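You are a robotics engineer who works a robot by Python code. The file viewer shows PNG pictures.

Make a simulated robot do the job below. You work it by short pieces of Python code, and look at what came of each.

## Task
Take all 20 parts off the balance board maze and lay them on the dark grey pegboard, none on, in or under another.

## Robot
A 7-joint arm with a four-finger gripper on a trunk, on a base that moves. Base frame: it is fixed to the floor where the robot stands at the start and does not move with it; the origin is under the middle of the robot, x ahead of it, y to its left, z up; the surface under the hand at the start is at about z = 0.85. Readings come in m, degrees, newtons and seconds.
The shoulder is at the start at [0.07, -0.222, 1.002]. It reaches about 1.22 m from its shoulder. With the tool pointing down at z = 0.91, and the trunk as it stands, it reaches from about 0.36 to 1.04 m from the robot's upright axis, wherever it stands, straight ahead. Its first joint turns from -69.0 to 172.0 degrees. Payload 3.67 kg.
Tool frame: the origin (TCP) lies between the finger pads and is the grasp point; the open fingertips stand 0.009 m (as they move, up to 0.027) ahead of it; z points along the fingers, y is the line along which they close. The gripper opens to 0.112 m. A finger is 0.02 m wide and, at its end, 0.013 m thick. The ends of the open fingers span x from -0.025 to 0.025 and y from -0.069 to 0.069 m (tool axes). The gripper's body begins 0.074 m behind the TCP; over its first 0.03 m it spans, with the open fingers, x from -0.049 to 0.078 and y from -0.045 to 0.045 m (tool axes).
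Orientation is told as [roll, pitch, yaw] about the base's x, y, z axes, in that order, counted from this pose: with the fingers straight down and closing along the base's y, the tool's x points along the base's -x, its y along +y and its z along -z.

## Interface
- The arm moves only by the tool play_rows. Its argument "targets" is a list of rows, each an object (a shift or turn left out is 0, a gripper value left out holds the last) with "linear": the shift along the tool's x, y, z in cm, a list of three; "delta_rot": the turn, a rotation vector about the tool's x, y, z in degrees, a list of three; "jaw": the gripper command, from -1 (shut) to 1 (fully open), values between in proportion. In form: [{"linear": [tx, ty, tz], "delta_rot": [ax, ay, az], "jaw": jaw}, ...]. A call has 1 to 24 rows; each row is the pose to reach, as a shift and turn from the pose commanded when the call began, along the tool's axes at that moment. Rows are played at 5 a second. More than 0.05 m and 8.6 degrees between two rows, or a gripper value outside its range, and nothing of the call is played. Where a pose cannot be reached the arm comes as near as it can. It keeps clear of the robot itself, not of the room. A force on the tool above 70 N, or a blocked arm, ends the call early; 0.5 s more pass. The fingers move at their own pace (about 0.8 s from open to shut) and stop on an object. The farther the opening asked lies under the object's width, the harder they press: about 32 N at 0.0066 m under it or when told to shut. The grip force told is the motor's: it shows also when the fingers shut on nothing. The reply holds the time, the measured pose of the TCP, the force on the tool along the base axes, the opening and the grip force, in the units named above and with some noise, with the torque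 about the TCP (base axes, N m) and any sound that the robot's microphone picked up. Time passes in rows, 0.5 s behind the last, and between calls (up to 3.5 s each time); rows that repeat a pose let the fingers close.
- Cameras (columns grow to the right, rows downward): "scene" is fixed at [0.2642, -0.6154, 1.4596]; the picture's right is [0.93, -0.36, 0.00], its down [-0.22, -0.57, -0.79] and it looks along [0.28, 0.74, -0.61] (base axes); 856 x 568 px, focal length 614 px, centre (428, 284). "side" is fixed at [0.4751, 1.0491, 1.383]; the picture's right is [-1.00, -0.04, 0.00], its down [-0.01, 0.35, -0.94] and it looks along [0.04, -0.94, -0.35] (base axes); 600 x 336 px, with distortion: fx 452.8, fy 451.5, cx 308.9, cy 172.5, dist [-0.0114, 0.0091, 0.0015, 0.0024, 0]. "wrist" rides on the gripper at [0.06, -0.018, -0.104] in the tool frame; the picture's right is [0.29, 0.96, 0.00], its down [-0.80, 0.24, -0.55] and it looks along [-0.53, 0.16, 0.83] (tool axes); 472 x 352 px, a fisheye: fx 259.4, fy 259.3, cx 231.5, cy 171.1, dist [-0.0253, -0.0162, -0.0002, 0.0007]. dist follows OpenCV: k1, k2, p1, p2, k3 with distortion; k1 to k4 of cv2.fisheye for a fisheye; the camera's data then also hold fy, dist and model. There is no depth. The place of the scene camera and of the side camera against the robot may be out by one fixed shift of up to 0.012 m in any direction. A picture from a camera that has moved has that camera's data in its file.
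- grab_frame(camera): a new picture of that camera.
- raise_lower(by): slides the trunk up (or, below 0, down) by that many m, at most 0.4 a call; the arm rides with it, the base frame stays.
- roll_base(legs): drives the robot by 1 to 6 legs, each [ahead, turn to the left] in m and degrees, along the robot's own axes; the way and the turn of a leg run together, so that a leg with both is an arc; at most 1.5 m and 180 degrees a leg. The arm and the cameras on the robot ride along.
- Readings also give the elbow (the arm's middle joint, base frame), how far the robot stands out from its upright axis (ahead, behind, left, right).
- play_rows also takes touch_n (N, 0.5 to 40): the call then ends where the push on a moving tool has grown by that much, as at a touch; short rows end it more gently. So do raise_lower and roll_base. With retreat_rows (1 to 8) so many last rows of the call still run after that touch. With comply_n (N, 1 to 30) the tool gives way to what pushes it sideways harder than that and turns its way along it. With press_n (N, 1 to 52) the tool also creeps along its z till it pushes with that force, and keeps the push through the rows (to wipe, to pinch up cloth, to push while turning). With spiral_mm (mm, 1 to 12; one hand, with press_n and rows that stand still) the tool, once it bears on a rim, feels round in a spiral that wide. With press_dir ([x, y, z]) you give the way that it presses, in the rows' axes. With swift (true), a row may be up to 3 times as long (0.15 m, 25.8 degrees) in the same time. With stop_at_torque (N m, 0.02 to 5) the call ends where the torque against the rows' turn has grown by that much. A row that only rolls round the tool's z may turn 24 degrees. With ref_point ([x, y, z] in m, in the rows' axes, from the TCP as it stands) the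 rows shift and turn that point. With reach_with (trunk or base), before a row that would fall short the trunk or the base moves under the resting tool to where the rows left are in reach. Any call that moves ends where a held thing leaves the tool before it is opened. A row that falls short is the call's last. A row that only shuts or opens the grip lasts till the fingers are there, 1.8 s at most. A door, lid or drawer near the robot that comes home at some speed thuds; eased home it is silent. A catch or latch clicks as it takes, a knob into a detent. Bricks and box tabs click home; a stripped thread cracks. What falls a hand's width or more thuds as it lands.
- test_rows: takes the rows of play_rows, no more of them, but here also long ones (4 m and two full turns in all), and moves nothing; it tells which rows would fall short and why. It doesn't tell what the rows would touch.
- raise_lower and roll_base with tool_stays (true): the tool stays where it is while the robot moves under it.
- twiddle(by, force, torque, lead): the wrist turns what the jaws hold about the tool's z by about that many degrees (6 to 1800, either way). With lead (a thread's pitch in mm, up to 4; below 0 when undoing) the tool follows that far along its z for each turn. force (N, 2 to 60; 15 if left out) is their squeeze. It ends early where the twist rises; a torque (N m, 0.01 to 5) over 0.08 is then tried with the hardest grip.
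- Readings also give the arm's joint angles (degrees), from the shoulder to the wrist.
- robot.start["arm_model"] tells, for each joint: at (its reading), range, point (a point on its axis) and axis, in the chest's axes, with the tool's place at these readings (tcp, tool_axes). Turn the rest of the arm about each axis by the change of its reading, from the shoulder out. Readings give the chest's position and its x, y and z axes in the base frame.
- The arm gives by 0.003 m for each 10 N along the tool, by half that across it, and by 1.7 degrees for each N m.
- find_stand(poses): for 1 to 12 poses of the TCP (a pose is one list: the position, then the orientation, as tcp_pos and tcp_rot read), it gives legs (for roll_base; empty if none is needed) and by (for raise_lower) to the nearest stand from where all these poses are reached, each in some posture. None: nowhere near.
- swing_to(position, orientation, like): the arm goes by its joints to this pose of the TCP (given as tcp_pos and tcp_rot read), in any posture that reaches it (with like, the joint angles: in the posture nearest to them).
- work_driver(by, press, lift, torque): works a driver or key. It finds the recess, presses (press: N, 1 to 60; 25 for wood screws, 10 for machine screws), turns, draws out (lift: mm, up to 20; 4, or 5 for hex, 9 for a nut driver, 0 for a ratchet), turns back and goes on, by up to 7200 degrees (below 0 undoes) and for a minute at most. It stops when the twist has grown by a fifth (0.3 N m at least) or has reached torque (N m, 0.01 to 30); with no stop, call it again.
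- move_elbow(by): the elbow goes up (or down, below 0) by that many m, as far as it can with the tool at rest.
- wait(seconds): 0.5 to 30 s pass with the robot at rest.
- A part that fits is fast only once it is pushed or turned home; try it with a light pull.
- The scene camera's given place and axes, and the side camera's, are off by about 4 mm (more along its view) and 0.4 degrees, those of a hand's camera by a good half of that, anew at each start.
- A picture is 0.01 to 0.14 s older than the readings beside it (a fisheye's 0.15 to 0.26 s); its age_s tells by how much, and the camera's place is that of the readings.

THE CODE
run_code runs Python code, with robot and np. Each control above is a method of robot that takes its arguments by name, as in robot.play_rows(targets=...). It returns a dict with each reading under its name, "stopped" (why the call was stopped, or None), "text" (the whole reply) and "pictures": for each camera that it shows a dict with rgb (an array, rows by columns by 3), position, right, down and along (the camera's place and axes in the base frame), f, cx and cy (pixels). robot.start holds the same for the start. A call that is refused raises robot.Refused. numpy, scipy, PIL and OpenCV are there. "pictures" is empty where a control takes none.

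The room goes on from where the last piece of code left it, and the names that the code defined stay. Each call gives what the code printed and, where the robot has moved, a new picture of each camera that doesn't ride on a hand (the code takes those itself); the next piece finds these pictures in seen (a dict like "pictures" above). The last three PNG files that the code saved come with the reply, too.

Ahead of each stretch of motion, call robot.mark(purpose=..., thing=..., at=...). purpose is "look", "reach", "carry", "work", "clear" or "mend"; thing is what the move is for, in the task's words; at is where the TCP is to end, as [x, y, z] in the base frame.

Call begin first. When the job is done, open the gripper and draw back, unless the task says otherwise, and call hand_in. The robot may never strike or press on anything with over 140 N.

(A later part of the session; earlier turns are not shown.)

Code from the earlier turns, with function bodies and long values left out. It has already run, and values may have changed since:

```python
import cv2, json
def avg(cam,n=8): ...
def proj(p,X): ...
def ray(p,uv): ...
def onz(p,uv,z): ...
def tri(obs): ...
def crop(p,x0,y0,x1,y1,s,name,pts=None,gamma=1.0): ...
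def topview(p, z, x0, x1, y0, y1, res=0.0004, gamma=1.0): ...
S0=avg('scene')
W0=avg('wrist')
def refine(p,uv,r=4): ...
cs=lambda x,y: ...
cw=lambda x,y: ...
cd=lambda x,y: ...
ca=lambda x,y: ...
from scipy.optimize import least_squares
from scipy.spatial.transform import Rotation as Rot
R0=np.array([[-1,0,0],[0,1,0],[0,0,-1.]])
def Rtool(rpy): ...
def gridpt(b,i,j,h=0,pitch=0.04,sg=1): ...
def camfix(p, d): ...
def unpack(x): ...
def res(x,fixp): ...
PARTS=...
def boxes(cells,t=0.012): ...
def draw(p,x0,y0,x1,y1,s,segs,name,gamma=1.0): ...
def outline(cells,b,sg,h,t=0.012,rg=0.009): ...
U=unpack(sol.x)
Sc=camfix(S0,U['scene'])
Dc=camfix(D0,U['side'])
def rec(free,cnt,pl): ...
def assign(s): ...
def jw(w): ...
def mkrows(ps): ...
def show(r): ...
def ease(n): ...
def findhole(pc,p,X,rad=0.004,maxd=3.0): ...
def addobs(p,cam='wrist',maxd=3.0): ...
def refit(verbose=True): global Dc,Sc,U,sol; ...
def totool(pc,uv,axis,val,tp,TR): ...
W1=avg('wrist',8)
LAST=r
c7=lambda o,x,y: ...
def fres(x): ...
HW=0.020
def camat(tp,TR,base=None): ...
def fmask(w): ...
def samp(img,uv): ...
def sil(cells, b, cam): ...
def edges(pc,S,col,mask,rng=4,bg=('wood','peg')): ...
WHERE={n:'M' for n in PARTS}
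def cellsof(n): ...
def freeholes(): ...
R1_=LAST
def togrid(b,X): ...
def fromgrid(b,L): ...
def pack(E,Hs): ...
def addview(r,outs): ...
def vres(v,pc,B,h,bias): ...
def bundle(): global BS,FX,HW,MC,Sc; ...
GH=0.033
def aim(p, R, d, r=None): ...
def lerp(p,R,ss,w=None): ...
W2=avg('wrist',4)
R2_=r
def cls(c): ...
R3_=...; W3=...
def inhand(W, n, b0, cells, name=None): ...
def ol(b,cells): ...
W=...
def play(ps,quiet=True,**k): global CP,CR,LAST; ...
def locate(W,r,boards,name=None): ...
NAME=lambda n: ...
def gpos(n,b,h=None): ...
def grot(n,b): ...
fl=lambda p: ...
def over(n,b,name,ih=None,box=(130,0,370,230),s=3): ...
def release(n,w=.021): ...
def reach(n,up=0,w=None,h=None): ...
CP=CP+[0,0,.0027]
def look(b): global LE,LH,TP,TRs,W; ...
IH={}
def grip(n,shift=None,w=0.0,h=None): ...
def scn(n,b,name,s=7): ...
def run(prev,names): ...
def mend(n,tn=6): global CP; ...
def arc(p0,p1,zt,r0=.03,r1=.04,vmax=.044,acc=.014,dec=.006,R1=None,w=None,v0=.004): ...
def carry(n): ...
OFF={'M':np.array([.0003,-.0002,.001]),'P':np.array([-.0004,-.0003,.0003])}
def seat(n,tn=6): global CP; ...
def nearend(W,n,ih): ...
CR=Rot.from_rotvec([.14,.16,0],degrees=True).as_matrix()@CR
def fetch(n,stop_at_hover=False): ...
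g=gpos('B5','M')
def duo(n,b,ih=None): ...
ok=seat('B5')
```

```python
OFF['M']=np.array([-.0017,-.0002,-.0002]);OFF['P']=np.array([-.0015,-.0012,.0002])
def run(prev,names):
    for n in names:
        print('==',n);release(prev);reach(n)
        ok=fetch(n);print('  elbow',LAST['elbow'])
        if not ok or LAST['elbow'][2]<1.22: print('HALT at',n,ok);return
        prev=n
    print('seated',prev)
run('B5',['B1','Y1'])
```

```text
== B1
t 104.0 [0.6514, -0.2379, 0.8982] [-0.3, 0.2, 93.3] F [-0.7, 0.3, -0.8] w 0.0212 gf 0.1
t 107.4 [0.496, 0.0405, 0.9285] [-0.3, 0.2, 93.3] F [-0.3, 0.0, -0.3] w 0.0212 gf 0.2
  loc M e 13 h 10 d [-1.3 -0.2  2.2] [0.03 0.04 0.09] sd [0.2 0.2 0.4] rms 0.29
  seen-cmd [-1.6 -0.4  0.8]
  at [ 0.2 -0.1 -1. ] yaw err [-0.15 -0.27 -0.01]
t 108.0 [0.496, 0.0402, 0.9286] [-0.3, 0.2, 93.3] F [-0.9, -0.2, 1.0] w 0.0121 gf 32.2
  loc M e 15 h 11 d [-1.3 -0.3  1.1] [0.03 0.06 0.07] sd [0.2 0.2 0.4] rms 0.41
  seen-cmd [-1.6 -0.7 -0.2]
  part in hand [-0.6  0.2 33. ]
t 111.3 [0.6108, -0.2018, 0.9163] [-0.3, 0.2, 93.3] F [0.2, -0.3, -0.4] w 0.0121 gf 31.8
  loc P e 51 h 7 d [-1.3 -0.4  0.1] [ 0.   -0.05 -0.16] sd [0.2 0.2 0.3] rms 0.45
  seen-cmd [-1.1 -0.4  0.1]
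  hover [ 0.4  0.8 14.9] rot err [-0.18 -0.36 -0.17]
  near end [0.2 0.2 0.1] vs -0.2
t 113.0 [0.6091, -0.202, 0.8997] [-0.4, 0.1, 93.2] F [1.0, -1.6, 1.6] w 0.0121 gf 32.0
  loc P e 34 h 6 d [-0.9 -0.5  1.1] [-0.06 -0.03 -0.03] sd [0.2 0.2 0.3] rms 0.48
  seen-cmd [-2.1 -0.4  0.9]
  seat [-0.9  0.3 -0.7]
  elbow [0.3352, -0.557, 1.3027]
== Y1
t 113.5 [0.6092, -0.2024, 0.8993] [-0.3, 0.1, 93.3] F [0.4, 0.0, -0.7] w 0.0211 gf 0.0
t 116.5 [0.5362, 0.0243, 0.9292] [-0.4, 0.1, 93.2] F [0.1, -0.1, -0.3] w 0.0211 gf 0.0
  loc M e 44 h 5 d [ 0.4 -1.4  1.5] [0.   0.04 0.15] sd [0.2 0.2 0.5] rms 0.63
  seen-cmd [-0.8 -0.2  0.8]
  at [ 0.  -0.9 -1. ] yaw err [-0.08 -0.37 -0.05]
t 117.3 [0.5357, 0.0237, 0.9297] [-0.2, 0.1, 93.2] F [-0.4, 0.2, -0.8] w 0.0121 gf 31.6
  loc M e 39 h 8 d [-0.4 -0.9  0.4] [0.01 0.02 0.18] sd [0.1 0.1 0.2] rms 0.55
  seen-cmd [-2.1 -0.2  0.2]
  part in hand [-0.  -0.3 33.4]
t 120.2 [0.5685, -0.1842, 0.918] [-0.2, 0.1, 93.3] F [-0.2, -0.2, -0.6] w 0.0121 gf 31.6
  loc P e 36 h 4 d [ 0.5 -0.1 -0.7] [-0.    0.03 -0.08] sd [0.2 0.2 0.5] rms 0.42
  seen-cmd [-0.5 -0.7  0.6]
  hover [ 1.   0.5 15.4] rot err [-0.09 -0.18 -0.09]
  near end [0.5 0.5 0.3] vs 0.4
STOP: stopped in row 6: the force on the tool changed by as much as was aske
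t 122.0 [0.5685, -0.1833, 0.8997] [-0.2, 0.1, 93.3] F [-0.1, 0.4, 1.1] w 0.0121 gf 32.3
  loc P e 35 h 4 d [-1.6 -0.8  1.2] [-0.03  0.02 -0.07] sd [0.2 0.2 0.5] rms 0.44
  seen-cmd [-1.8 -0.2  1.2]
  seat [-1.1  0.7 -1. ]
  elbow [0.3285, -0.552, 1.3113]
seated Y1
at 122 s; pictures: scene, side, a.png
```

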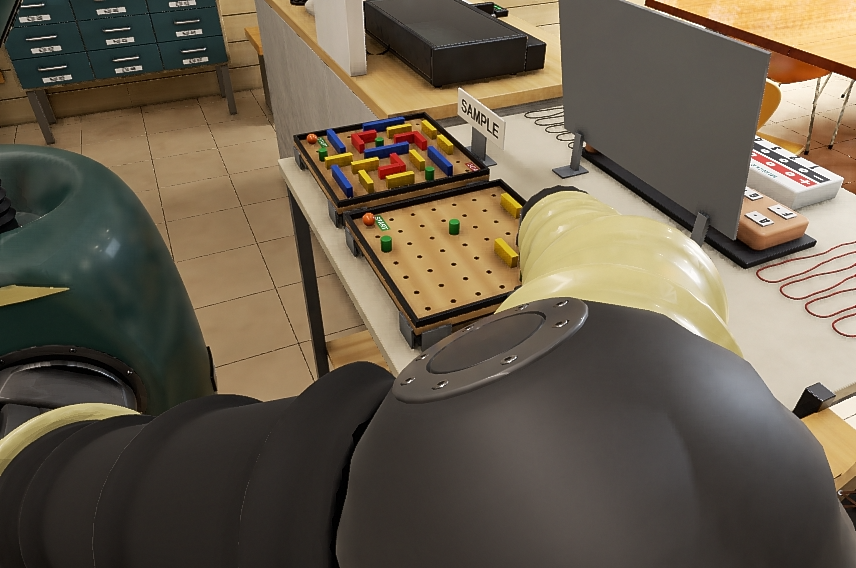

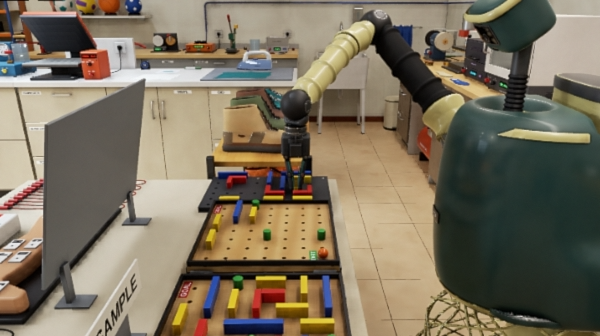

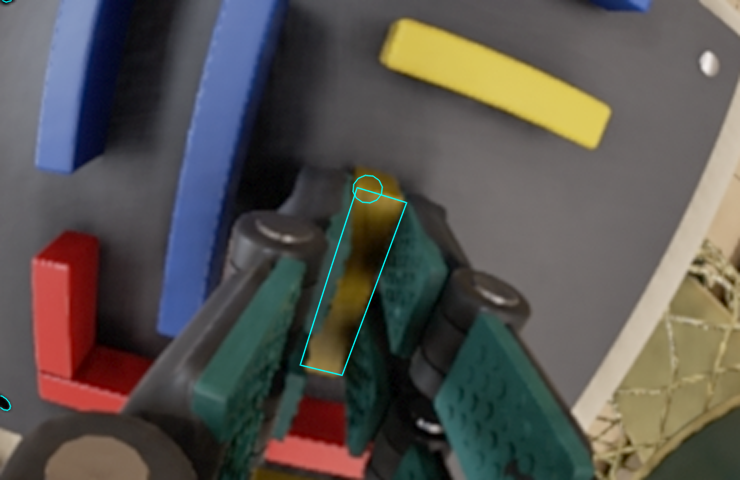

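```python
OFF['M']=np.array([-.0016,-.0003,.0001]);OFF['P']=np.array([-.0017,-.0006,.0002])
run('Y1',['B2','Y7'])
```

```text
== B2
t 122.5 [0.569, -0.1829, 0.8995] [-0.2, 0.1, 93.3] F [-0.2, 0.5, -0.3] w 0.0212 gf 0.1
t 125.7 [0.6941, 0.0527, 0.9315] [-0.1, 0.1, 93.5] F [-0.3, -0.1, 0.1] w 0.0212 gf 0.1
  loc M e 8 h 11 d [ 0.6 -1.4  1.7] [ 0.01  0.04 -0.08] sd [0.1 0.1 0.3] rms 0.25
  seen-cmd [-1.1 -1.3  3.6]
  at [ 1.1 -0.5 -3.5] yaw err [-0.08 -0.06  0.02]
t 126.3 [0.6944, 0.0523, 0.9314] [-0.1, 0.0, 93.4] F [0.1, -0.5, 1.2] w 0.012 gf 32.0
  loc M e 4 h 11 d [-0.5 -1.2  0.7] [-0.01  0.03  0.02] sd [0.1 0.1 0.3] rms 0.29
  seen-cmd [-1.9 -1.5  2.5]
  part in hand [-1.2 -0.4 35.4]
t 129.4 [0.8098, -0.192, 0.9214] [-0.1, 0.1, 93.5] F [0.6, 1.0, -0.2] w 0.012 gf 31.8
  loc P e 53 h 2 d [-2.9 -0.9  0.2] [ 0.05  0.15 -0.09] sd [0.6 0.3 1. ] rms 0.44
  seen-cmd [-3.6 -1.4  3. ]
  hover [-1.9 -0.8 17.8] rot err [-0.04  0.05  0.1 ]
  near end [-0.6 -0.6 -0.6] vs -0.8
STOP: stopped in row 5: the force on the tool changed by as much as was aske
t 130.8 [0.8121, -0.1888, 0.9132] [-0.1, 0.1, 93.5] F [0.3, -0.5, 0.2] w 0.012 gf 31.4
  loc P e 48 h 1 d [-3.5 -1.4  0.1] [0.06 0.19 0.01] sd [0.7 0.3 1. ] rms 0.37
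  seen-cmd [-3.3  0.7  0.1]
  seat [-0.2  1.8  9.5]
  elbow [0.4419, -0.4658, 1.2737]
HALT at B2 False
at 131 s; pictures: scene, side, a.png
```

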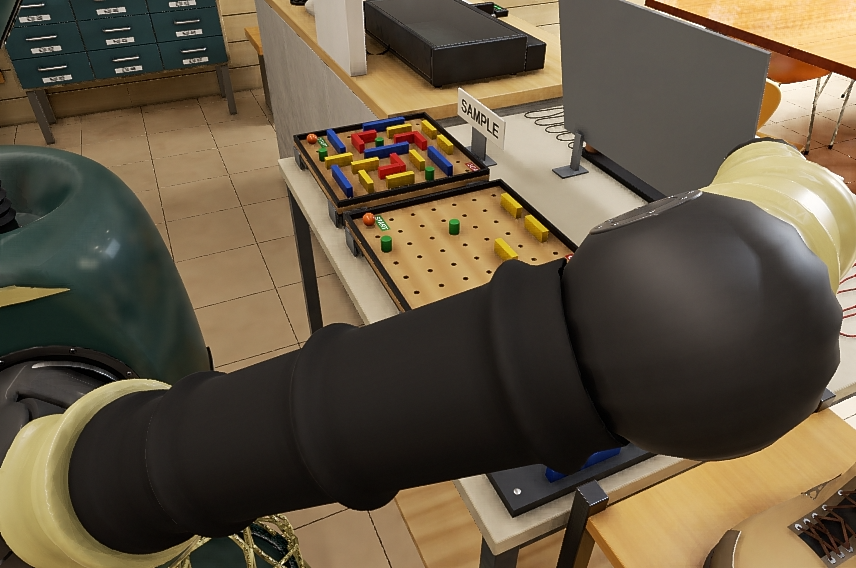

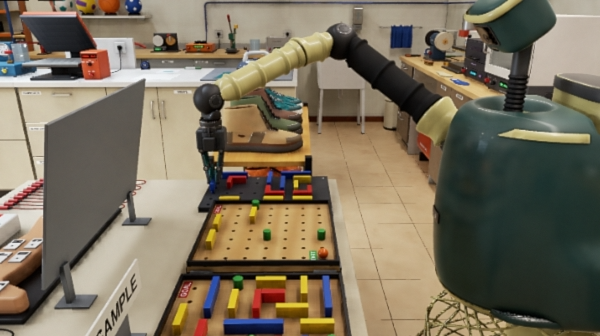

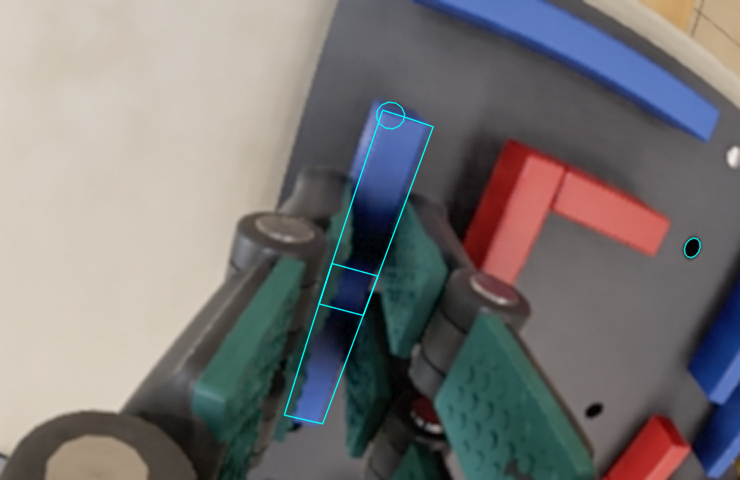

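```python
cor=togrid(U['P'],onz(Sc,[ca(53,338),ca(922,55),ca(1422,487),ca(418,922)],U['P'][2]));print(cor)
inv=dict(S0);inv['rgb']=255-S0['rgb']
scr=togrid(U['P'],onz(Sc,[refine(inv,ca(429,846),6),refine(inv,ca(1021,596),6)],U['P'][2]+.001));print(scr)
# board edges from the scene picture, to a fraction of a pixel
def edgept(pc,X,t,n,rng):
    img=pc['rgb'].astype(np.float32);uv,ut,un=proj(pc,[X,X+t*.001,X+n*.001]);d=ut-uv;d/=np.linalg.norm(d);nn=np.array([d[1],-d[0]])
    if nn@(un-uv)<0: nn=-nn
    k=np.arange(-rng-2.5,rng+2.51,.25);P=uv+k[:,None]*nn
    if P.min()<1 or P[:,0].max()>img.shape[1]-2 or P[:,1].max()>img.shape[0]-2: return None
    g=samp(img,P[None])[0].mean(1);gr=g[4:]-g[:-4];i=int(np.argmax(gr[8:-8]))+10
    a,b=g[i-10],g[i+10]
    if b-a<35 or a<45: return None
    j=int(np.argmax(g[i-10:i+11]>(a+b)/2))+i-10
    return uv+(k[j-1]+.25*((a+b)/2-g[j-1])/(g[j]-g[j-1]))*nn,nn
ex=np.array([np.cos(U['P'][3]),np.sin(U['P'][3]),0]);ey=np.array([-ex[1],ex[0],0])
e1=[edgept(Sc,fromgrid(U['P'],[.342,y,0])[0],ey,ex,3) for y in np.linspace(-.2,0,9)];print(togrid(U['P'],onz(Sc,[e[0] for e in e1 if e],U['P'][2]))[:,0])
e2=[edgept(Sc,fromgrid(U['P'],[x,.018,0])[0],ex,ey,3) for x in np.linspace(0,.32,9)];print(togrid(U['P'],onz(Sc,[e[0] for e in e2 if e],U['P'][2]))[:,1])
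pc=camat(TP,TRs,W);xb=np.median(togrid(U['P'],onz(Sc,[e[0] for e in e1 if e],U['P'][2]))[:,0])
segs=[list(fromgrid(U['P'],[[xb,y,0] for y in np.linspace(-.22,.02,12)]))]
for q in [gridpt(U['P'],*c) for b,c in freeholes() if b=='P']+list(fromgrid(U['P'],scr)): segs.append([q+.004*np.array([np.cos(a),np.sin(a),0]) for a in np.linspace(0,2*np.pi,13)])
for n in('B4','R1','B5','R2'): segs+=outline(cellsof(n),U['P'],1,HW)
draw(pc,150,0,472,260,4,segs,'a.png',.65)
```

```text
[[-0.0196  0.0177  0.    ]
 [ 0.3432  0.0179  0.    ]
 [ 0.3435 -0.2181  0.    ]
 [-0.0191 -0.2183  0.    ]]
[[-0.0049 -0.2009  0.001 ]
 [ 0.2002 -0.201   0.001 ]]
[0.3447 0.3446 0.3448 0.3447 0.3445 0.3446 0.3447 0.3446 0.3444]
[0.0179 0.0179 0.018  0.0178 0.018  0.0179 0.0177 0.018  0.0175]
at 131 s; pictures: a.png
```

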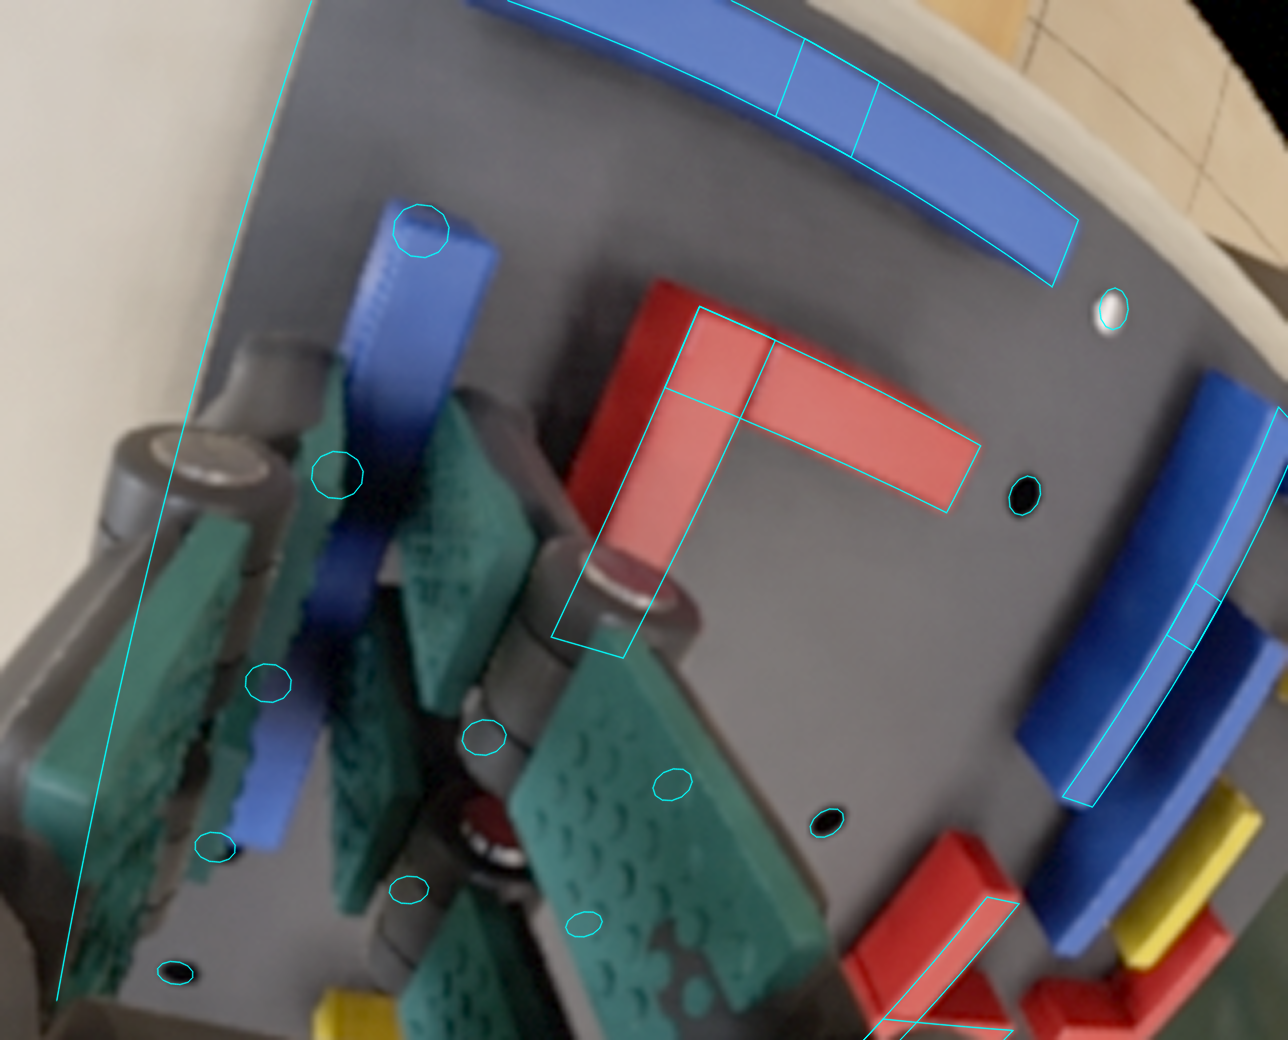

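```python
def findhole(pc,p,X,rad=0.004,maxd=3.0):
    uv=proj(pc,X)[0];ring=lambda k:proj(pc,[X+k*rad*np.array([np.cos(a),np.sin(a),0]) for a in np.linspace(0,2*np.pi,16,endpoint=False)])
    rr=np.linalg.norm(ring(1)-uv,axis=1).max();r=int(np.ceil(rr+2));H_,W_=p['rgb'].shape[:2]
    if not(r+3<uv[0]<W_-r-3 and r+3<uv[1]<H_-r-3) or (X-pc['position'])@pc['along']<0.02: return None
    with np.errstate(all='ignore'):
        try: q=refine(p,uv,r)
        except Exception: return None
    if not np.all(np.isfinite(q)) or np.linalg.norm(q-uv)>maxd: return None
    g=p['rgb'].astype(np.float32).mean(2);Q=ring(1)-uv;Q=(Q*(1+2.3/np.linalg.norm(Q,axis=1,keepdims=True))+q).astype(np.float32)
    v=cv2.remap(g,Q[:,0:1],Q[:,1:2],cv2.INTER_LINEAR).ravel();c=g[int(round(q[1])),int(round(q[0]))]
    if v.min()<0.68*np.median(v) or v.max()>1.35*np.median(v) or c>0.55*np.median(v) or np.median(v)<30: return None
    return q
def locate(W,r,boards,name=None):
    tp=np.array(r['tcp_pos']);TR=Rtool(r['tcp_rot']);mask=fmask(r['grip_width']);hm=cv2.erode(mask,np.ones((31,31),np.uint8));d=np.array([-.0005,-.001,.0007,0,0,0])
    pose=lambda d:(tp+d[:3],Rot.from_rotvec(d[3:6]).as_matrix()@TR);d0=d.copy()
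    for rng,md in((6,8),(3,3.5),(2,2)):
        pc=camat(*pose(d),W);E=[];Hs=[];B=[]
        for n in PARTS:
            if n!='ball' and WHERE[n] in boards: E+=[(*e,WHERE[n],n) for e in edges(pc,sil(cellsof(n),U[WHERE[n]],pc['position']),n[0],mask,rng)]
        for b,c in freeholes():
            if b not in boards: continue
            X=gridpt(U[b],*c);q=findhole(pc,W,X,maxd=md)
            if q is not None and not hm[int(q[1]),int(q[0])]: Hs.append((X,q,b,c))
        if boards=='P':
            for X,t,nn in [(fromgrid(U['P'],[.3442,y,0])[0],ey,ex) for y in np.linspace(-.21,.01,23)]+[(fromgrid(U['P'],[x,.0179,0])[0],ex,ey) for x in np.linspace(-.01,.335,30)]:
                if nn@(pc['position']-X)>0 or np.linalg.norm(X-pc['position'])>.24 or (X-pc['position'])@pc['along']<.05: continue
                e=edgept(pc,X,t,nn,rng)
                if e and not mask[int(e[0][1]),int(e[0][0])] and cls(samp(W['rgb'],(e[0]-3*e[1])[None,None])[0,0])=='peg': B.append((X,*e))
        def f(x):
            pc=camat(*pose(x));r_=[(x[:3]-d0[:3])/.0015,x[3:6]/.002,(x[6:7]+.4)/.5]
            if E: r_.append((((proj(pc,[e[0] for e in E])-[e[1] for e in E])*[e[2] for e in E]).sum(1)+x[6])/2.5)
            if B: r_.append((((proj(pc,[e[0] for e in B])-[e[1] for e in B])*[e[2] for e in B]).sum(1))/1.2)
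            if Hs: r_.append(((proj(pc,[h[0] for h in Hs])-[h[1] for h in Hs])/.25).ravel())
            return np.concatenate(r_)
        s_=least_squares(f,np.r_[d,0],x_scale=[.001]*6+[1],loss='soft_l1');d=s_.x[:6]
    sd=np.sqrt(np.diag(np.linalg.inv(s_.jac.T@s_.jac)))[:3]
    print('  loc',boards,'e',len(E),'b',len(B),'h',len(Hs),'d',np.round(d[:3]*1e3,1),np.round(np.degrees(d[3:]),2),'sd',np.round(sd*1e3,1),'rms %.2f'%np.sqrt(np.mean(s_.fun[7:]**2)))
    return (*pose(d),E,Hs)
look('P');e=(TP-(gpos('B2','P',0)-grot('B2','P')@IH['B2']))*1e3;print(e)
if np.abs(e[:2]).max()<3: print(mend('B2'))
```

```text
loc P e 46 b 4 h 2 d [-3.2 -1.3  1. ] [ 0.03  0.04 -0.01] sd [0.3 0.3 0.4] rms 0.30
  seen-cmd [-3.   0.7  1. ]
[ 0.1263  1.8045 10.3306]
  mend [ -0.1  -1.8 -10.3]
STOP: stopped in row 6: the force on the tool changed by as much as was aske
t 132.7 [0.8103, -0.1916, 0.9029] [0.0, 0.1, 93.5] F [-0.6, 1.7, 0.0] w 0.012 gf 32.0
  loc P e 41 b 4 h 1 d [-2.1 -1.1 -0.3] [0.01 0.01 0.03] sd [0.3 0.3 0.4] rms 0.22
  seen-cmd [-3.6 -0.  -0.3]
  seat [-0.6 -0.7 -1.3]
True
at 133 s; pictures: scene, side, a.png
```

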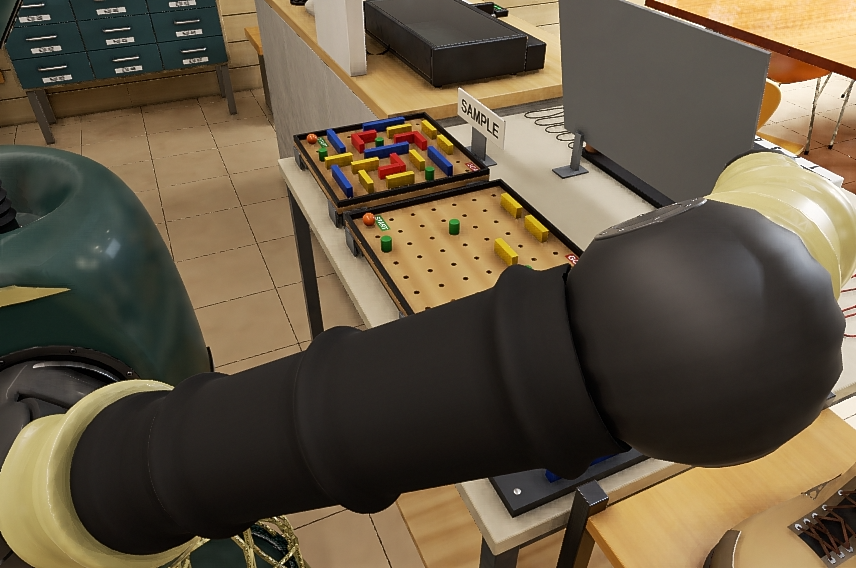

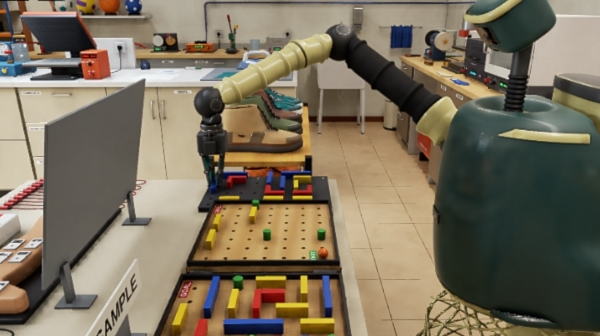

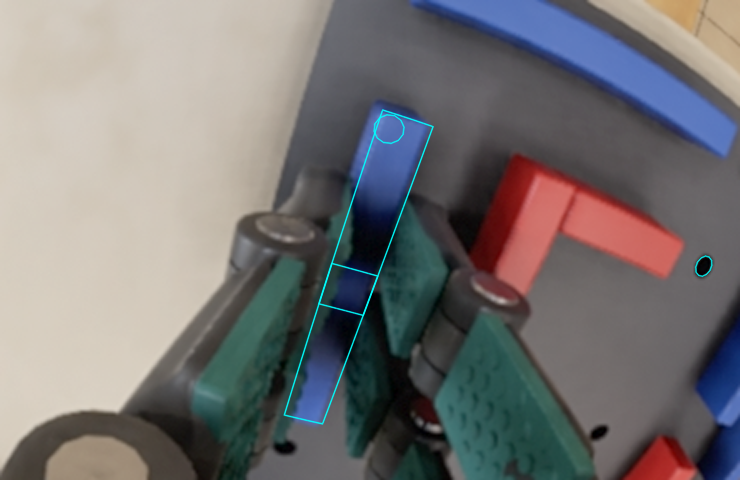

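```python
_arc2=arc
def arc(*a,**k):
    ps=_arc2(*a,**k)
    if len(ps)>=24: return ps
    # stretch the last four rows into five, so that the arm has come to rest for the picture
    P=np.array([q[0] for q in ps[-5:]]);t=np.linspace(0,4,6)[1:]
    return ps[:-4]+[(np.array([np.interp(x,range(5),P[:,c]) for c in range(3)]),ps[-1][1] if x>1 else ps[-4][1],ps[-1][2]) for x in t]
def seat(n,tn=6):
    global CP
    R=grot(n,'P');g=gpos(n,'P',0)-R@IH[n];al=np.array([.7,.45,.7]);off=al*(TP-CP)+(1-al)*OFF['P'];p0=CP.copy();p=g-off-[0,0,.0012]
    ps=[(np.r_[p0[:2]+(p-p0)[:2]*min(1,(i+1)/1.5),p0[2]+(p-p0)[2]*f],CR,None) for i,f in enumerate([.1,.3,.58,.84,.96,1])]
    r=play(ps,touch_n=tn)
    if r['stopped']: CP[2]=r['tcp_pos'][2]
    look('P');e=(TP-g)*1e3;print('  seat',np.round(e,1));return abs(e[2])<2.5
OFF['M']=np.array([-.0020,-.0006,.0008]);OFF['P']=np.array([-.0028,0,.0005])
run('B2',['Y7'])
```

```text
== Y7
t 133.4 [0.8106, -0.1938, 0.9027] [0.0, 0.1, 93.5] F [0.1, -0.4, -0.7] w 0.0212 gf 0.1
t 137.5 [0.7285, 0.1967, 0.9281] [0.0, 0.1, 93.5] F [-0.1, 0.1, 0.8] w 0.0212 gf 0.1
  loc M e 18 b 0 h 13 d [-2.1 -1.7  1.5] [ 0.07 -0.01 -0.05] sd [0.1 0.1 0.3] rms 0.27
  seen-cmd [-1.4  0.   0.7]
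  at [-0.6 -0.7  0.1] yaw err [-0.03 -0.01  0.05]
t 138.1 [0.7258, 0.1976, 0.9276] [0.1, 0.2, 93.4] F [-3.0, -0.8, -0.7] w 0.0121 gf 31.8
  loc M e 16 b 0 h 14 d [-0.2 -2.2  1.3] [ 0.14 -0.04  0.07] sd [0.1 0.1 0.3] rms 0.29
  seen-cmd [-2.2  0.4  0. ]
  part in hand [ 0.9 -0.2 32.2]
t 141.7 [0.8066, -0.0898, 0.9139] [0.0, 0.2, 93.4] F [-0.7, 0.9, -0.1] w 0.0121 gf 32.0
  loc P e 33 b 4 h 6 d [-2.7 -1.1  0.8] [ 0.05  0.06 -0.04] sd [0.2 0.2 0.4] rms 0.39
  seen-cmd [-1.8 -0.8 -0.4]
  hover [ 1.  -0.8 14.1] rot err [-0.15  0.04  0.05]
  near end [1.2 1.3 1.2] vs 1.3
t 143.1 [0.8042, -0.0893, 0.9] [0.1, 0.2, 93.4] F [-2.2, -0.5, -0.8] w 0.0121 gf 31.6
  loc P e 28 b 5 h 6 d [-1.  -1.3  1.7] [ 0.07  0.1  -0.04] sd [0.2 0.2 0.4] rms 0.44
  seen-cmd [-1.9 -0.8  2.1]
  seat [ 0.2 -0.4  1.1]
  elbow [0.4709, -0.3998, 1.2798]
seated Y7
at 143 s; pictures: scene, side, a.png
```

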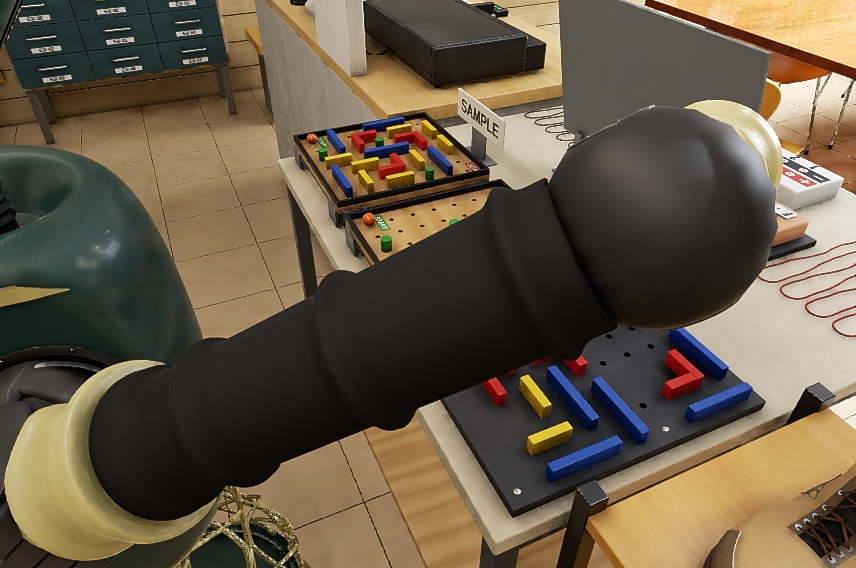

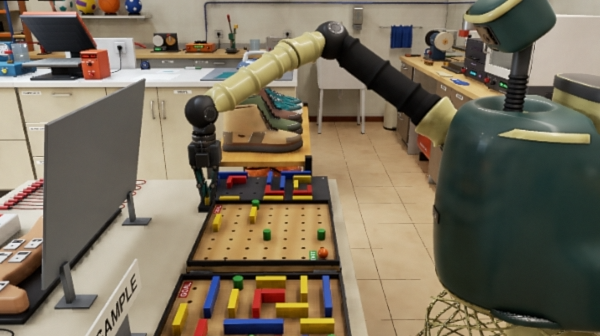

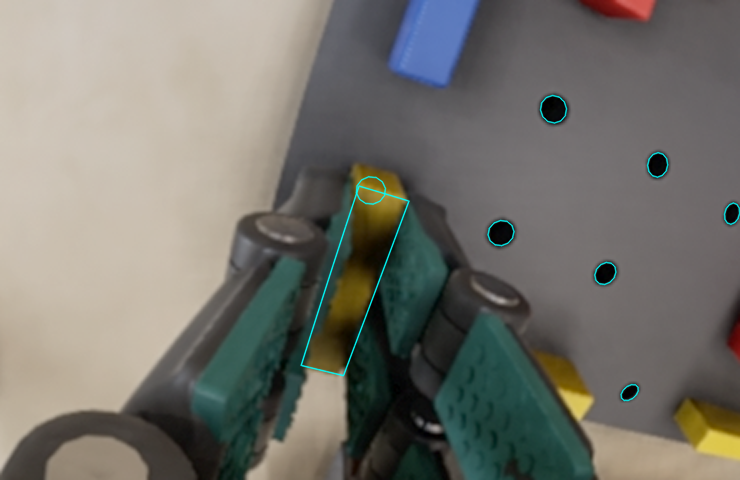

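```python
OFF['M']=np.array([-.0015,-.0002,.0004]);OFF['P']=np.array([-.0018,-.0007,.0003])
run('Y7',['Y6','Y3'])
```

```text
== Y6
t 144.0 [0.8053, -0.0887, 0.8994] [0.0, 0.2, 93.4] F [-0.6, 0.3, -0.1] w 0.0214 gf 0.1
t 147.4 [0.7319, 0.1157, 0.9275] [0.0, 0.2, 93.4] F [-0.2, -0.1, -0.4] w 0.0214 gf 0.1
  loc M e 26 b 0 h 15 d [-0.8 -1.   2.2] [ 0.09 -0.06  0.06] sd [0.1 0.1 0.2] rms 0.28
  seen-cmd [-0.9 -0.   0.4]
  at [-0.1 -0.6 -0. ] yaw err [-0.11 -0.07  0.06]
t 148.3 [0.7319, 0.1161, 0.9279] [0.1, 0.3, 93.4] F [-0.7, -0.1, -0.3] w 0.012 gf 31.2
  loc M e 29 b 0 h 15 d [-0.9 -1.3  1.4] [ 0.13 -0.05  0.03] sd [0.1 0.1 0.3] rms 0.36
  seen-cmd [-1.1  0.   0.1]
  part in hand [ 0.1  0.4 32.7]
t 151.8 [0.7659, -0.1319, 0.916] [0.0, 0.2, 93.4] F [0.6, 0.3, 0.0] w 0.012 gf 32.4
  loc P e 42 b 8 h 3 d [-1.6  0.1 -0.5] [0.   0.03 0.02] sd [0.2 0.2 0.3] rms 0.30
  seen-cmd [-2.8  0.7 -0.3]
  hover [-1.   1.4 14.4] rot err [-0.2   0.02  0.11]
  near end [ 0.  -0.1 -0.3] vs 0.5
t 153.1 [0.767, -0.1331, 0.8999] [0.1, 0.2, 93.4] F [-0.9, 0.5, -0.6] w 0.012 gf 32.2
  loc P e 27 b 7 h 3 d [-1.4 -0.6  1.9] [0.   0.03 0.05] sd [0.2 0.2 0.3] rms 0.29
  seen-cmd [-2.3 -0.2  1.8]
  seat [ 0.2 -0.1  0.7]
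  elbow [0.4396, -0.4444, 1.289]
== Y3
t 153.9 [0.7662, -0.1322, 0.8985] [0.1, 0.2, 93.4] F [0.0, 1.0, 0.4] w 0.0215 gf 0.1
t 157.0 [0.6525, 0.0704, 0.9261] [0.1, 0.2, 93.4] F [0.0, -0.3, 0.0] w 0.0215 gf 0.1
  loc M e 6 b 0 h 13 d [-0.8 -0.6  2.8] [ 0.04 -0.05  0.02] sd [0.1 0.1 0.1] rms 0.34
  seen-cmd [-2.9 -0.3 -0.4]
  at [0.  1.4 0.8] yaw err [-0.16  0.04  0.01]
t 157.6 [0.6527, 0.0702, 0.9262] [0.1, 0.2, 93.4] F [0.2, -0.9, 0.9] w 0.0125 gf 31.3
  loc M e 7 b 0 h 15 d [-0.6 -0.5  2.1] [ 0.1  -0.04  0.02] sd [0.1 0.1 0.1] rms 0.25
  seen-cmd [-2.5 -0.4 -1. ]
  part in hand [-0.2 -1.1 31.6]
t 160.8 [0.7269, -0.1343, 0.9144] [0.1, 0.2, 93.4] F [0.2, 0.7, -0.5] w 0.0125 gf 31.9
  loc P e 54 b 10 h 2 d [-1.4 -0.5 -0.1] [ 0.   -0.01 -0.05] sd [0.2 0.2 0.3] rms 0.22
  seen-cmd [-1.7  0.3 -0.5]
  hover [ 0.1  1.  14.2] rot err [-0.2   0.08  0.04]
  near end [0.3 0.3 0.1] vs 0.2
t 162.3 [0.7259, -0.1354, 0.8989] [0.1, 0.1, 93.4] F [-1.9, -0.4, 0.3] w 0.0119 gf 31.5
  loc P e 43 b 11 h 1 d [-1.2 -0.7  1. ] [-0.01 -0.01  0.01] sd [0.2 0.2 0.3] rms 0.22
  seen-cmd [-2.5 -0.5  0.8]
  seat [-0.7 -0.3 -0.2]
  elbow [0.4221, -0.46, 1.302]
seated Y3
at 162 s; pictures: scene, side, a.png
```

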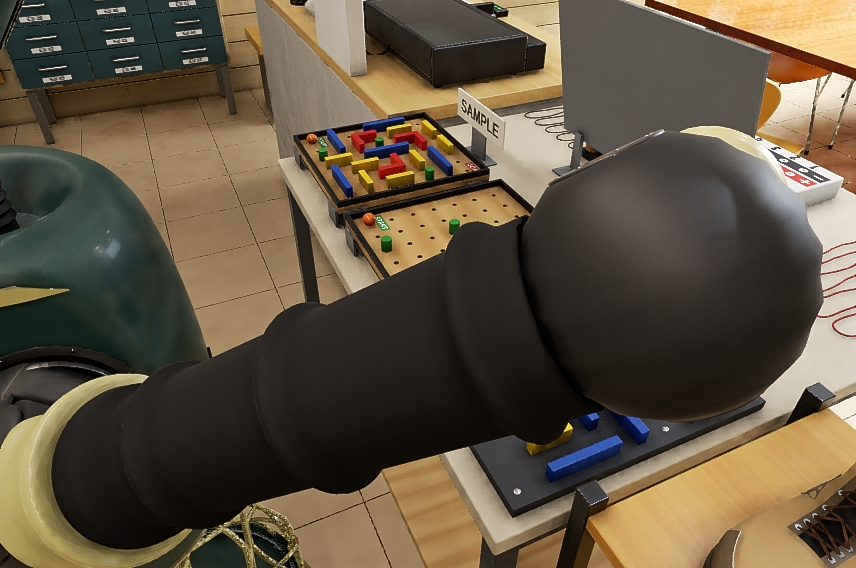

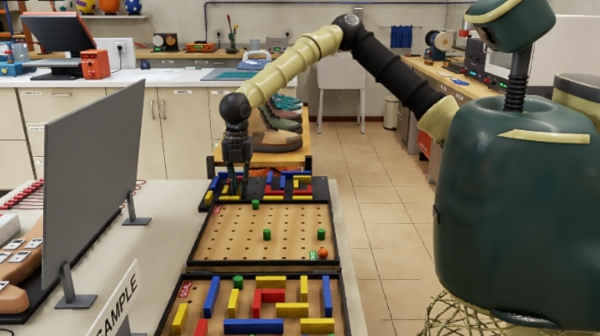

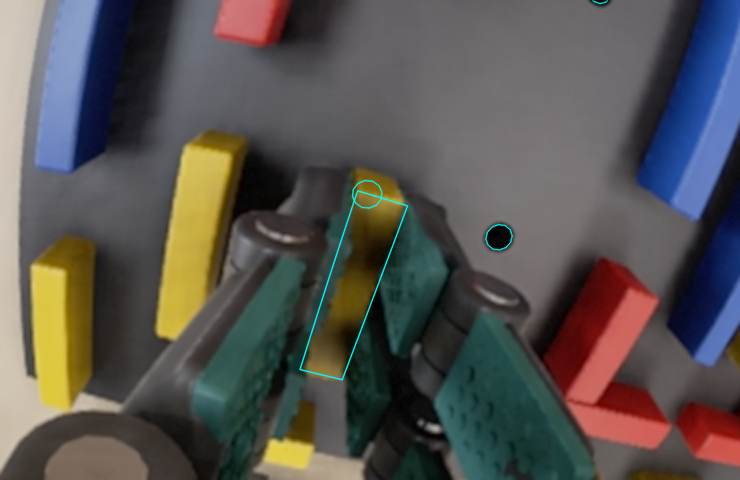

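```python
print('inner foot',togrid(U['M'],onz(Sc,[cs(850,128),cs(112,295),cs(500,205)],U['M'][2])))
W0c=camat(np.array(robot.start['tcp_pos']),R0,W0);W1c=camat(np.array(R1_['tcp_pos']),Rtool(R1_['tcp_rot']),W1)
X,e=tri([(Sc,cs(850,93)),(W0c,cw(1160,620))]);print(togrid(U['M'],X),e)
X,e=tri([(Sc,cs(68,260)),(W1c,np.array([1232,47])/3-.5)]);print(togrid(U['M'],X),e)
X,e=tri([(Sc,cs(193,295)),(W1c,np.array([1147,73])/3-.5)]);print('ball',togrid(U['M'],X),e,'dia',64/5/613.8*((X-Sc['position'])@Sc['along']))
W2c=camat(np.array(R2_['tcp_pos']),Rtool(R2_['tcp_rot']),W2)
segs=[list(fromgrid(U['M'],[[-.03,y,h] for y in np.linspace(.1,.27,8)]+[[x,.27,h] for x in np.linspace(-.03,.2,8)])) for h in(0,)]
segs+=[list(fromgrid(U['M'],[[x,-.03,0] for x in np.linspace(-.03,.27,12)]))]
draw(W1c,0,0,472,200,3,segs,'a.png',.7)
```

```text
inner foot [[ 0.2686  0.2668  0.    ]
 [-0.0198  0.2696  0.    ]
 [ 0.1264  0.2696  0.    ]]
[[0.2684 0.2701 0.0127]] [array([-0.5,  0.1]), array([-0.3,  0.4])]
[[-0.0315  0.27    0.0143]] [array([1.5, 1.2]), array([ 2.6, -0.4])]
ball [[-0.      0.2393  0.0116]] [array([0.4, 0.2]), array([ 0.6, -0.2])] dia 0.021464910618830404
at 162 s; pictures: a.png
```

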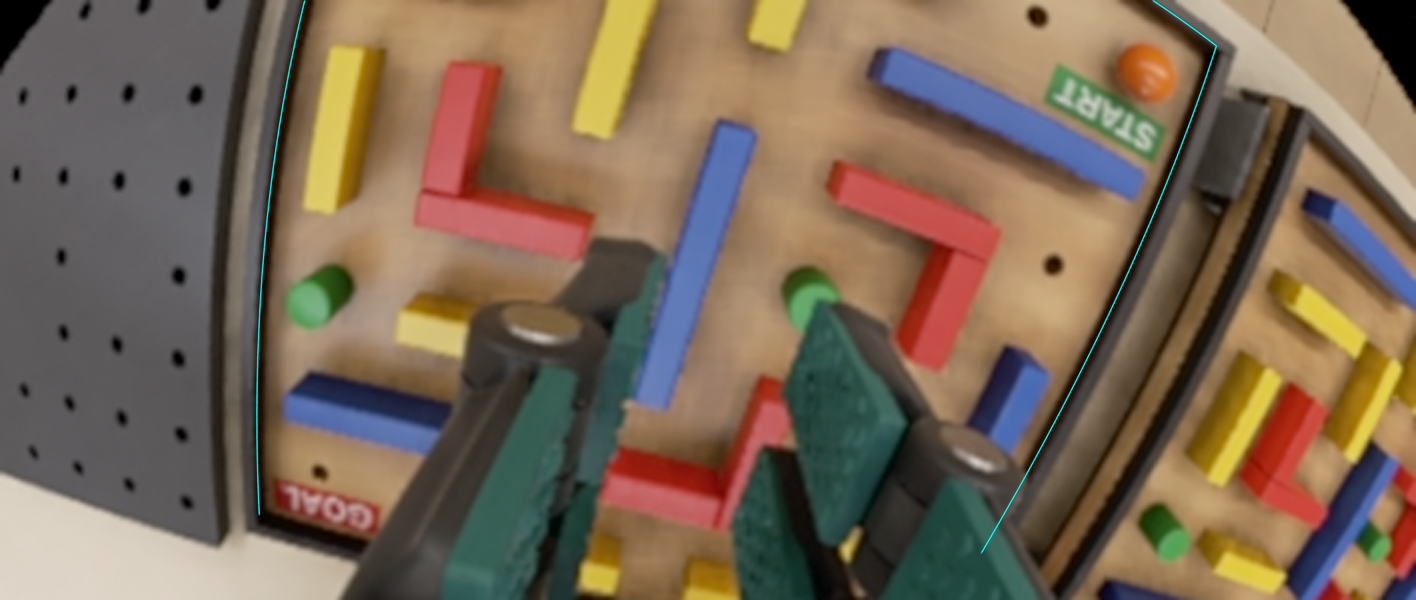

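```python
def prof(pc,A,B,N=41):
    L=np.linspace(A,B,N);C=samp(pc['rgb'],proj(pc,fromgrid(U['M'],L))[None])[0].astype(float);k=C[:,0]-C[:,2]
    return L[int(np.argmax(k<(k[:6].mean()+k[-8:].mean())/2))]
W3c=camat(np.array(R3_['tcp_pos'])+[-.0005,-.0005,.0015],Rtool(R3_['tcp_rot']),W3)
for nm,pc in(('W1',W1c),('W2',W2c),('S',Sc)):
    print(nm,'-j',prof(pc,[.135,-.015,0],[.135,-.035,0])[1],'+j',prof(pc,[.08,.255,0],[.08,.275,0])[1],prof(pc,[.0,.2565,0],[.0,.275,0])[1],'-i',prof(pc,[-.015,.225,0],[-.035,.225,0])[0],'+i',prof(pc,[.255,.225,0],[.275,.225,0])[0])
segs=[list(fromgrid(U['M'],[[-e,y,h] for y in np.linspace(.1,.24+e,8)]+[[x,.24+e,h] for x in np.linspace(-e,.2,8)])) for e,h in((.026,0),(.026,.013),(.032,.013))]
c=fromgrid(U['M'],[0,.24,.0102])[0]
for pc,box,nm,s_ in((W2c,(380,0,472,90),'a.png',9),(Sc,(335,195,405,250),'b.png',14)):
    v=c-pc['position'];v/=np.linalg.norm(v);a=np.cross(v,[0,0,1]);a/=np.linalg.norm(a);b=np.cross(v,a)
    draw(pc,*box,s_,segs+[[c+.011*(np.cos(t)*a+np.sin(t)*b) for t in np.linspace(0,2*np.pi,25)]],nm,.6)
```

```text
W1 -j -0.026500000000000003 +j 0.266 0.261125 -i -0.021500000000000002 +i 0.255
W2 -j -0.022 +j 0.2665 0.2634375 -i -0.021500000000000002 +i 0.255
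S -j -0.015 +j 0.2665 0.2699125 -i -0.02 +i 0.2675
at 162 s; pictures: a.png, b.png
```

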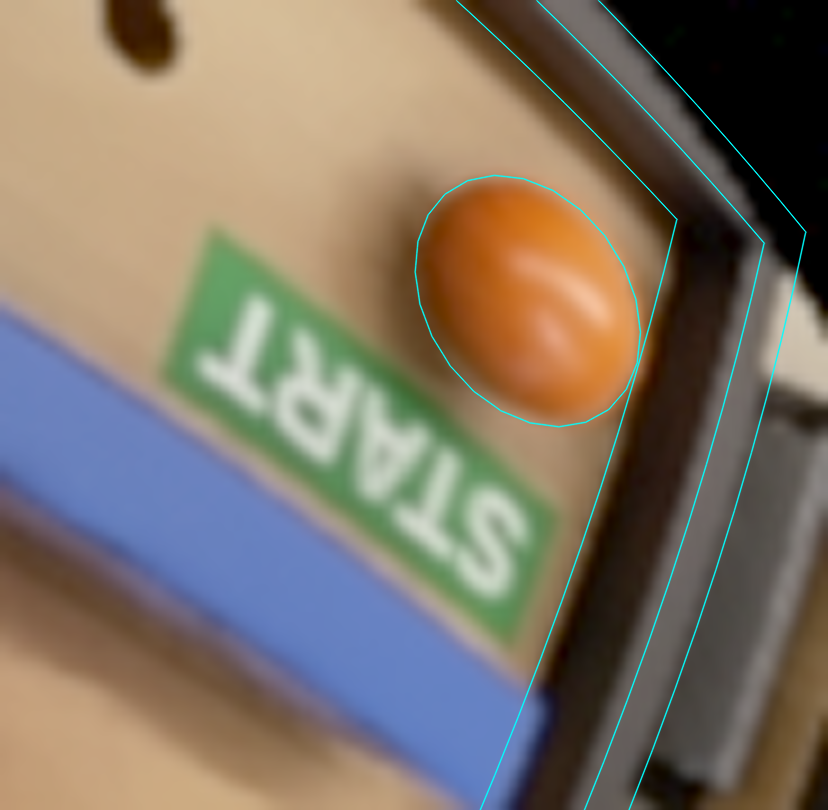

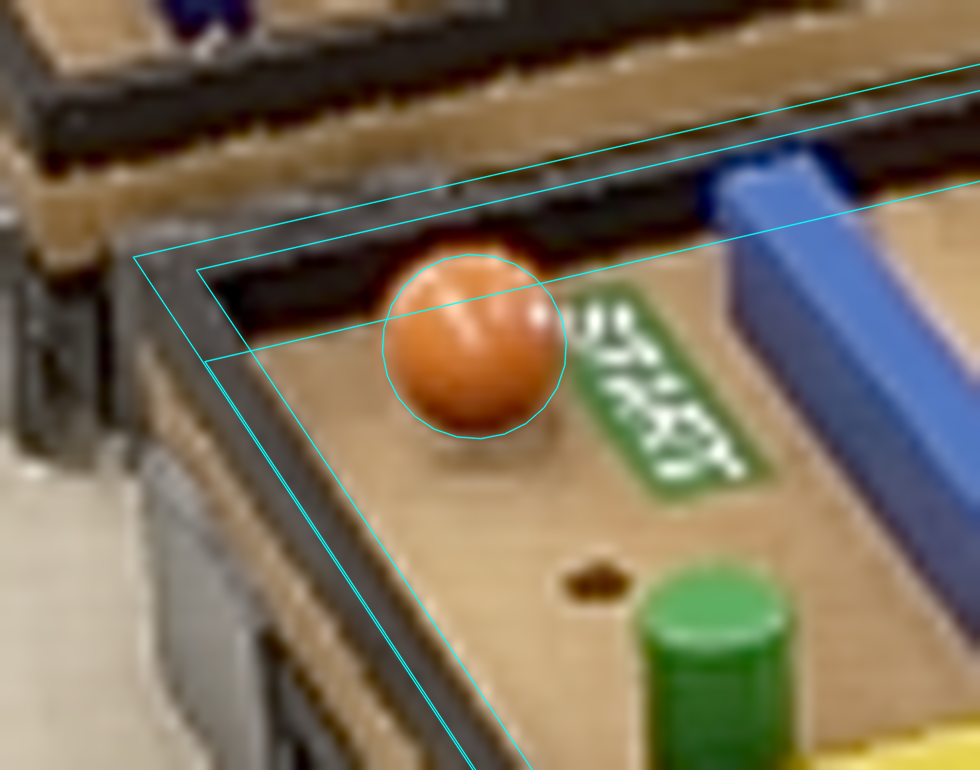

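```python
YMZ={'G1':90,'G2':90,'G3':0,'ball':-45};YPG={'G1':90,'G2':90,'G3':-90,'ball':-90};TX={'G1':.015,'G2':.015,'G3':.015,'ball':.019}
_grot=grot
def grot(n,b):
    if n in YMZ: return Rtool([0,0,np.degrees(U[b][3])+(YMZ if b=='M' else YPG)[n]])
    return _grot(n,b)
def reach2(n,w0,w1,up=0,h=None):
    R=grot(n,'M');g=gpos(n,'M',h)-R@[TX[n],0,0];robot.mark(purpose='reach',thing=NAME(n),at=fl(g))
    play(arc(CP,g+[0,0,up]-OFF['M'],U['M'][2]+GH+.05,r0=.04,r1=.022,R1=R,w=lambda f:w1 if f>.15 else w0))
    look('M');e=TRs.T@(g-TP);print('  to go',np.round(e*1e3,1));return e
release('Y3');OFF['M']=np.array([-.002,-.0003,0.])
e=reach2('G1',.021,.028)
if np.abs(e).max()<.003:
    grip('G1',TRs@[0,e[1],0] if abs(e[1])>.0015 else None);over('G1','M','b.png',box=(170,30,350,210),s=4)
    if .015<LAST['grip_width']<.021:
        carry('G1');print(nearend(W,'G1',IH['G1'])*1e3);over('G1','P','a.png',IH['G1'],box=(170,30,350,210),s=4)
```

```text
t 162.8 [0.7261, -0.1358, 0.8986] [-0.2, 0.3, 93.4] F [0.1, 0.8, 0.0] w 0.0212 gf 0.1
t 165.7 [0.6571, 0.0254, 0.9273] [0.0, 0.2, 93.4] F [0.5, 0.4, -0.1] w 0.0282 gf 0.1
  loc M e 1 b 0 h 12 d [-0.7 -0.3  3.9] [0.02 0.02 0.04] sd [0.1 0.1 0.1] rms 0.50
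  seen-cmd [-1.4 -0.2  1.5]
  to go [0.1 0.6 1.5]
t 166.3 [0.6585, 0.0254, 0.9283] [0.0, 0.2, 93.4] F [-1.2, -0.7, 0.7] w 0.018 gf 31.8
  loc M e 0 b 0 h 9 d [-2.4  0.2  1. ] [ 0.03  0.05 -0.01] sd [0.1 0.1 0.2] rms 0.80
  seen-cmd [-1.7  0.3 -0.4]
  part in hand [15.5  0.3 32.6]
t 168.8 [0.683, -0.0609, 0.9163] [0.0, 0.2, 93.4] F [-0.6, 0.0, 0.5] w 0.018 gf 31.7
  loc P e 62 b 5 h 0 d [-1.1 -1.   0.4] [ 0.01  0.04 -0.02] sd [0.5 0.3 0.6] rms 0.23
  seen-cmd [-1.  -0.1  0.9]
  hover [ 0.8  0.6 15.6] rot err [-0.19  0.02  0.07]
[14.7033]
at 169 s; pictures: scene, side, b.png, a.png
```

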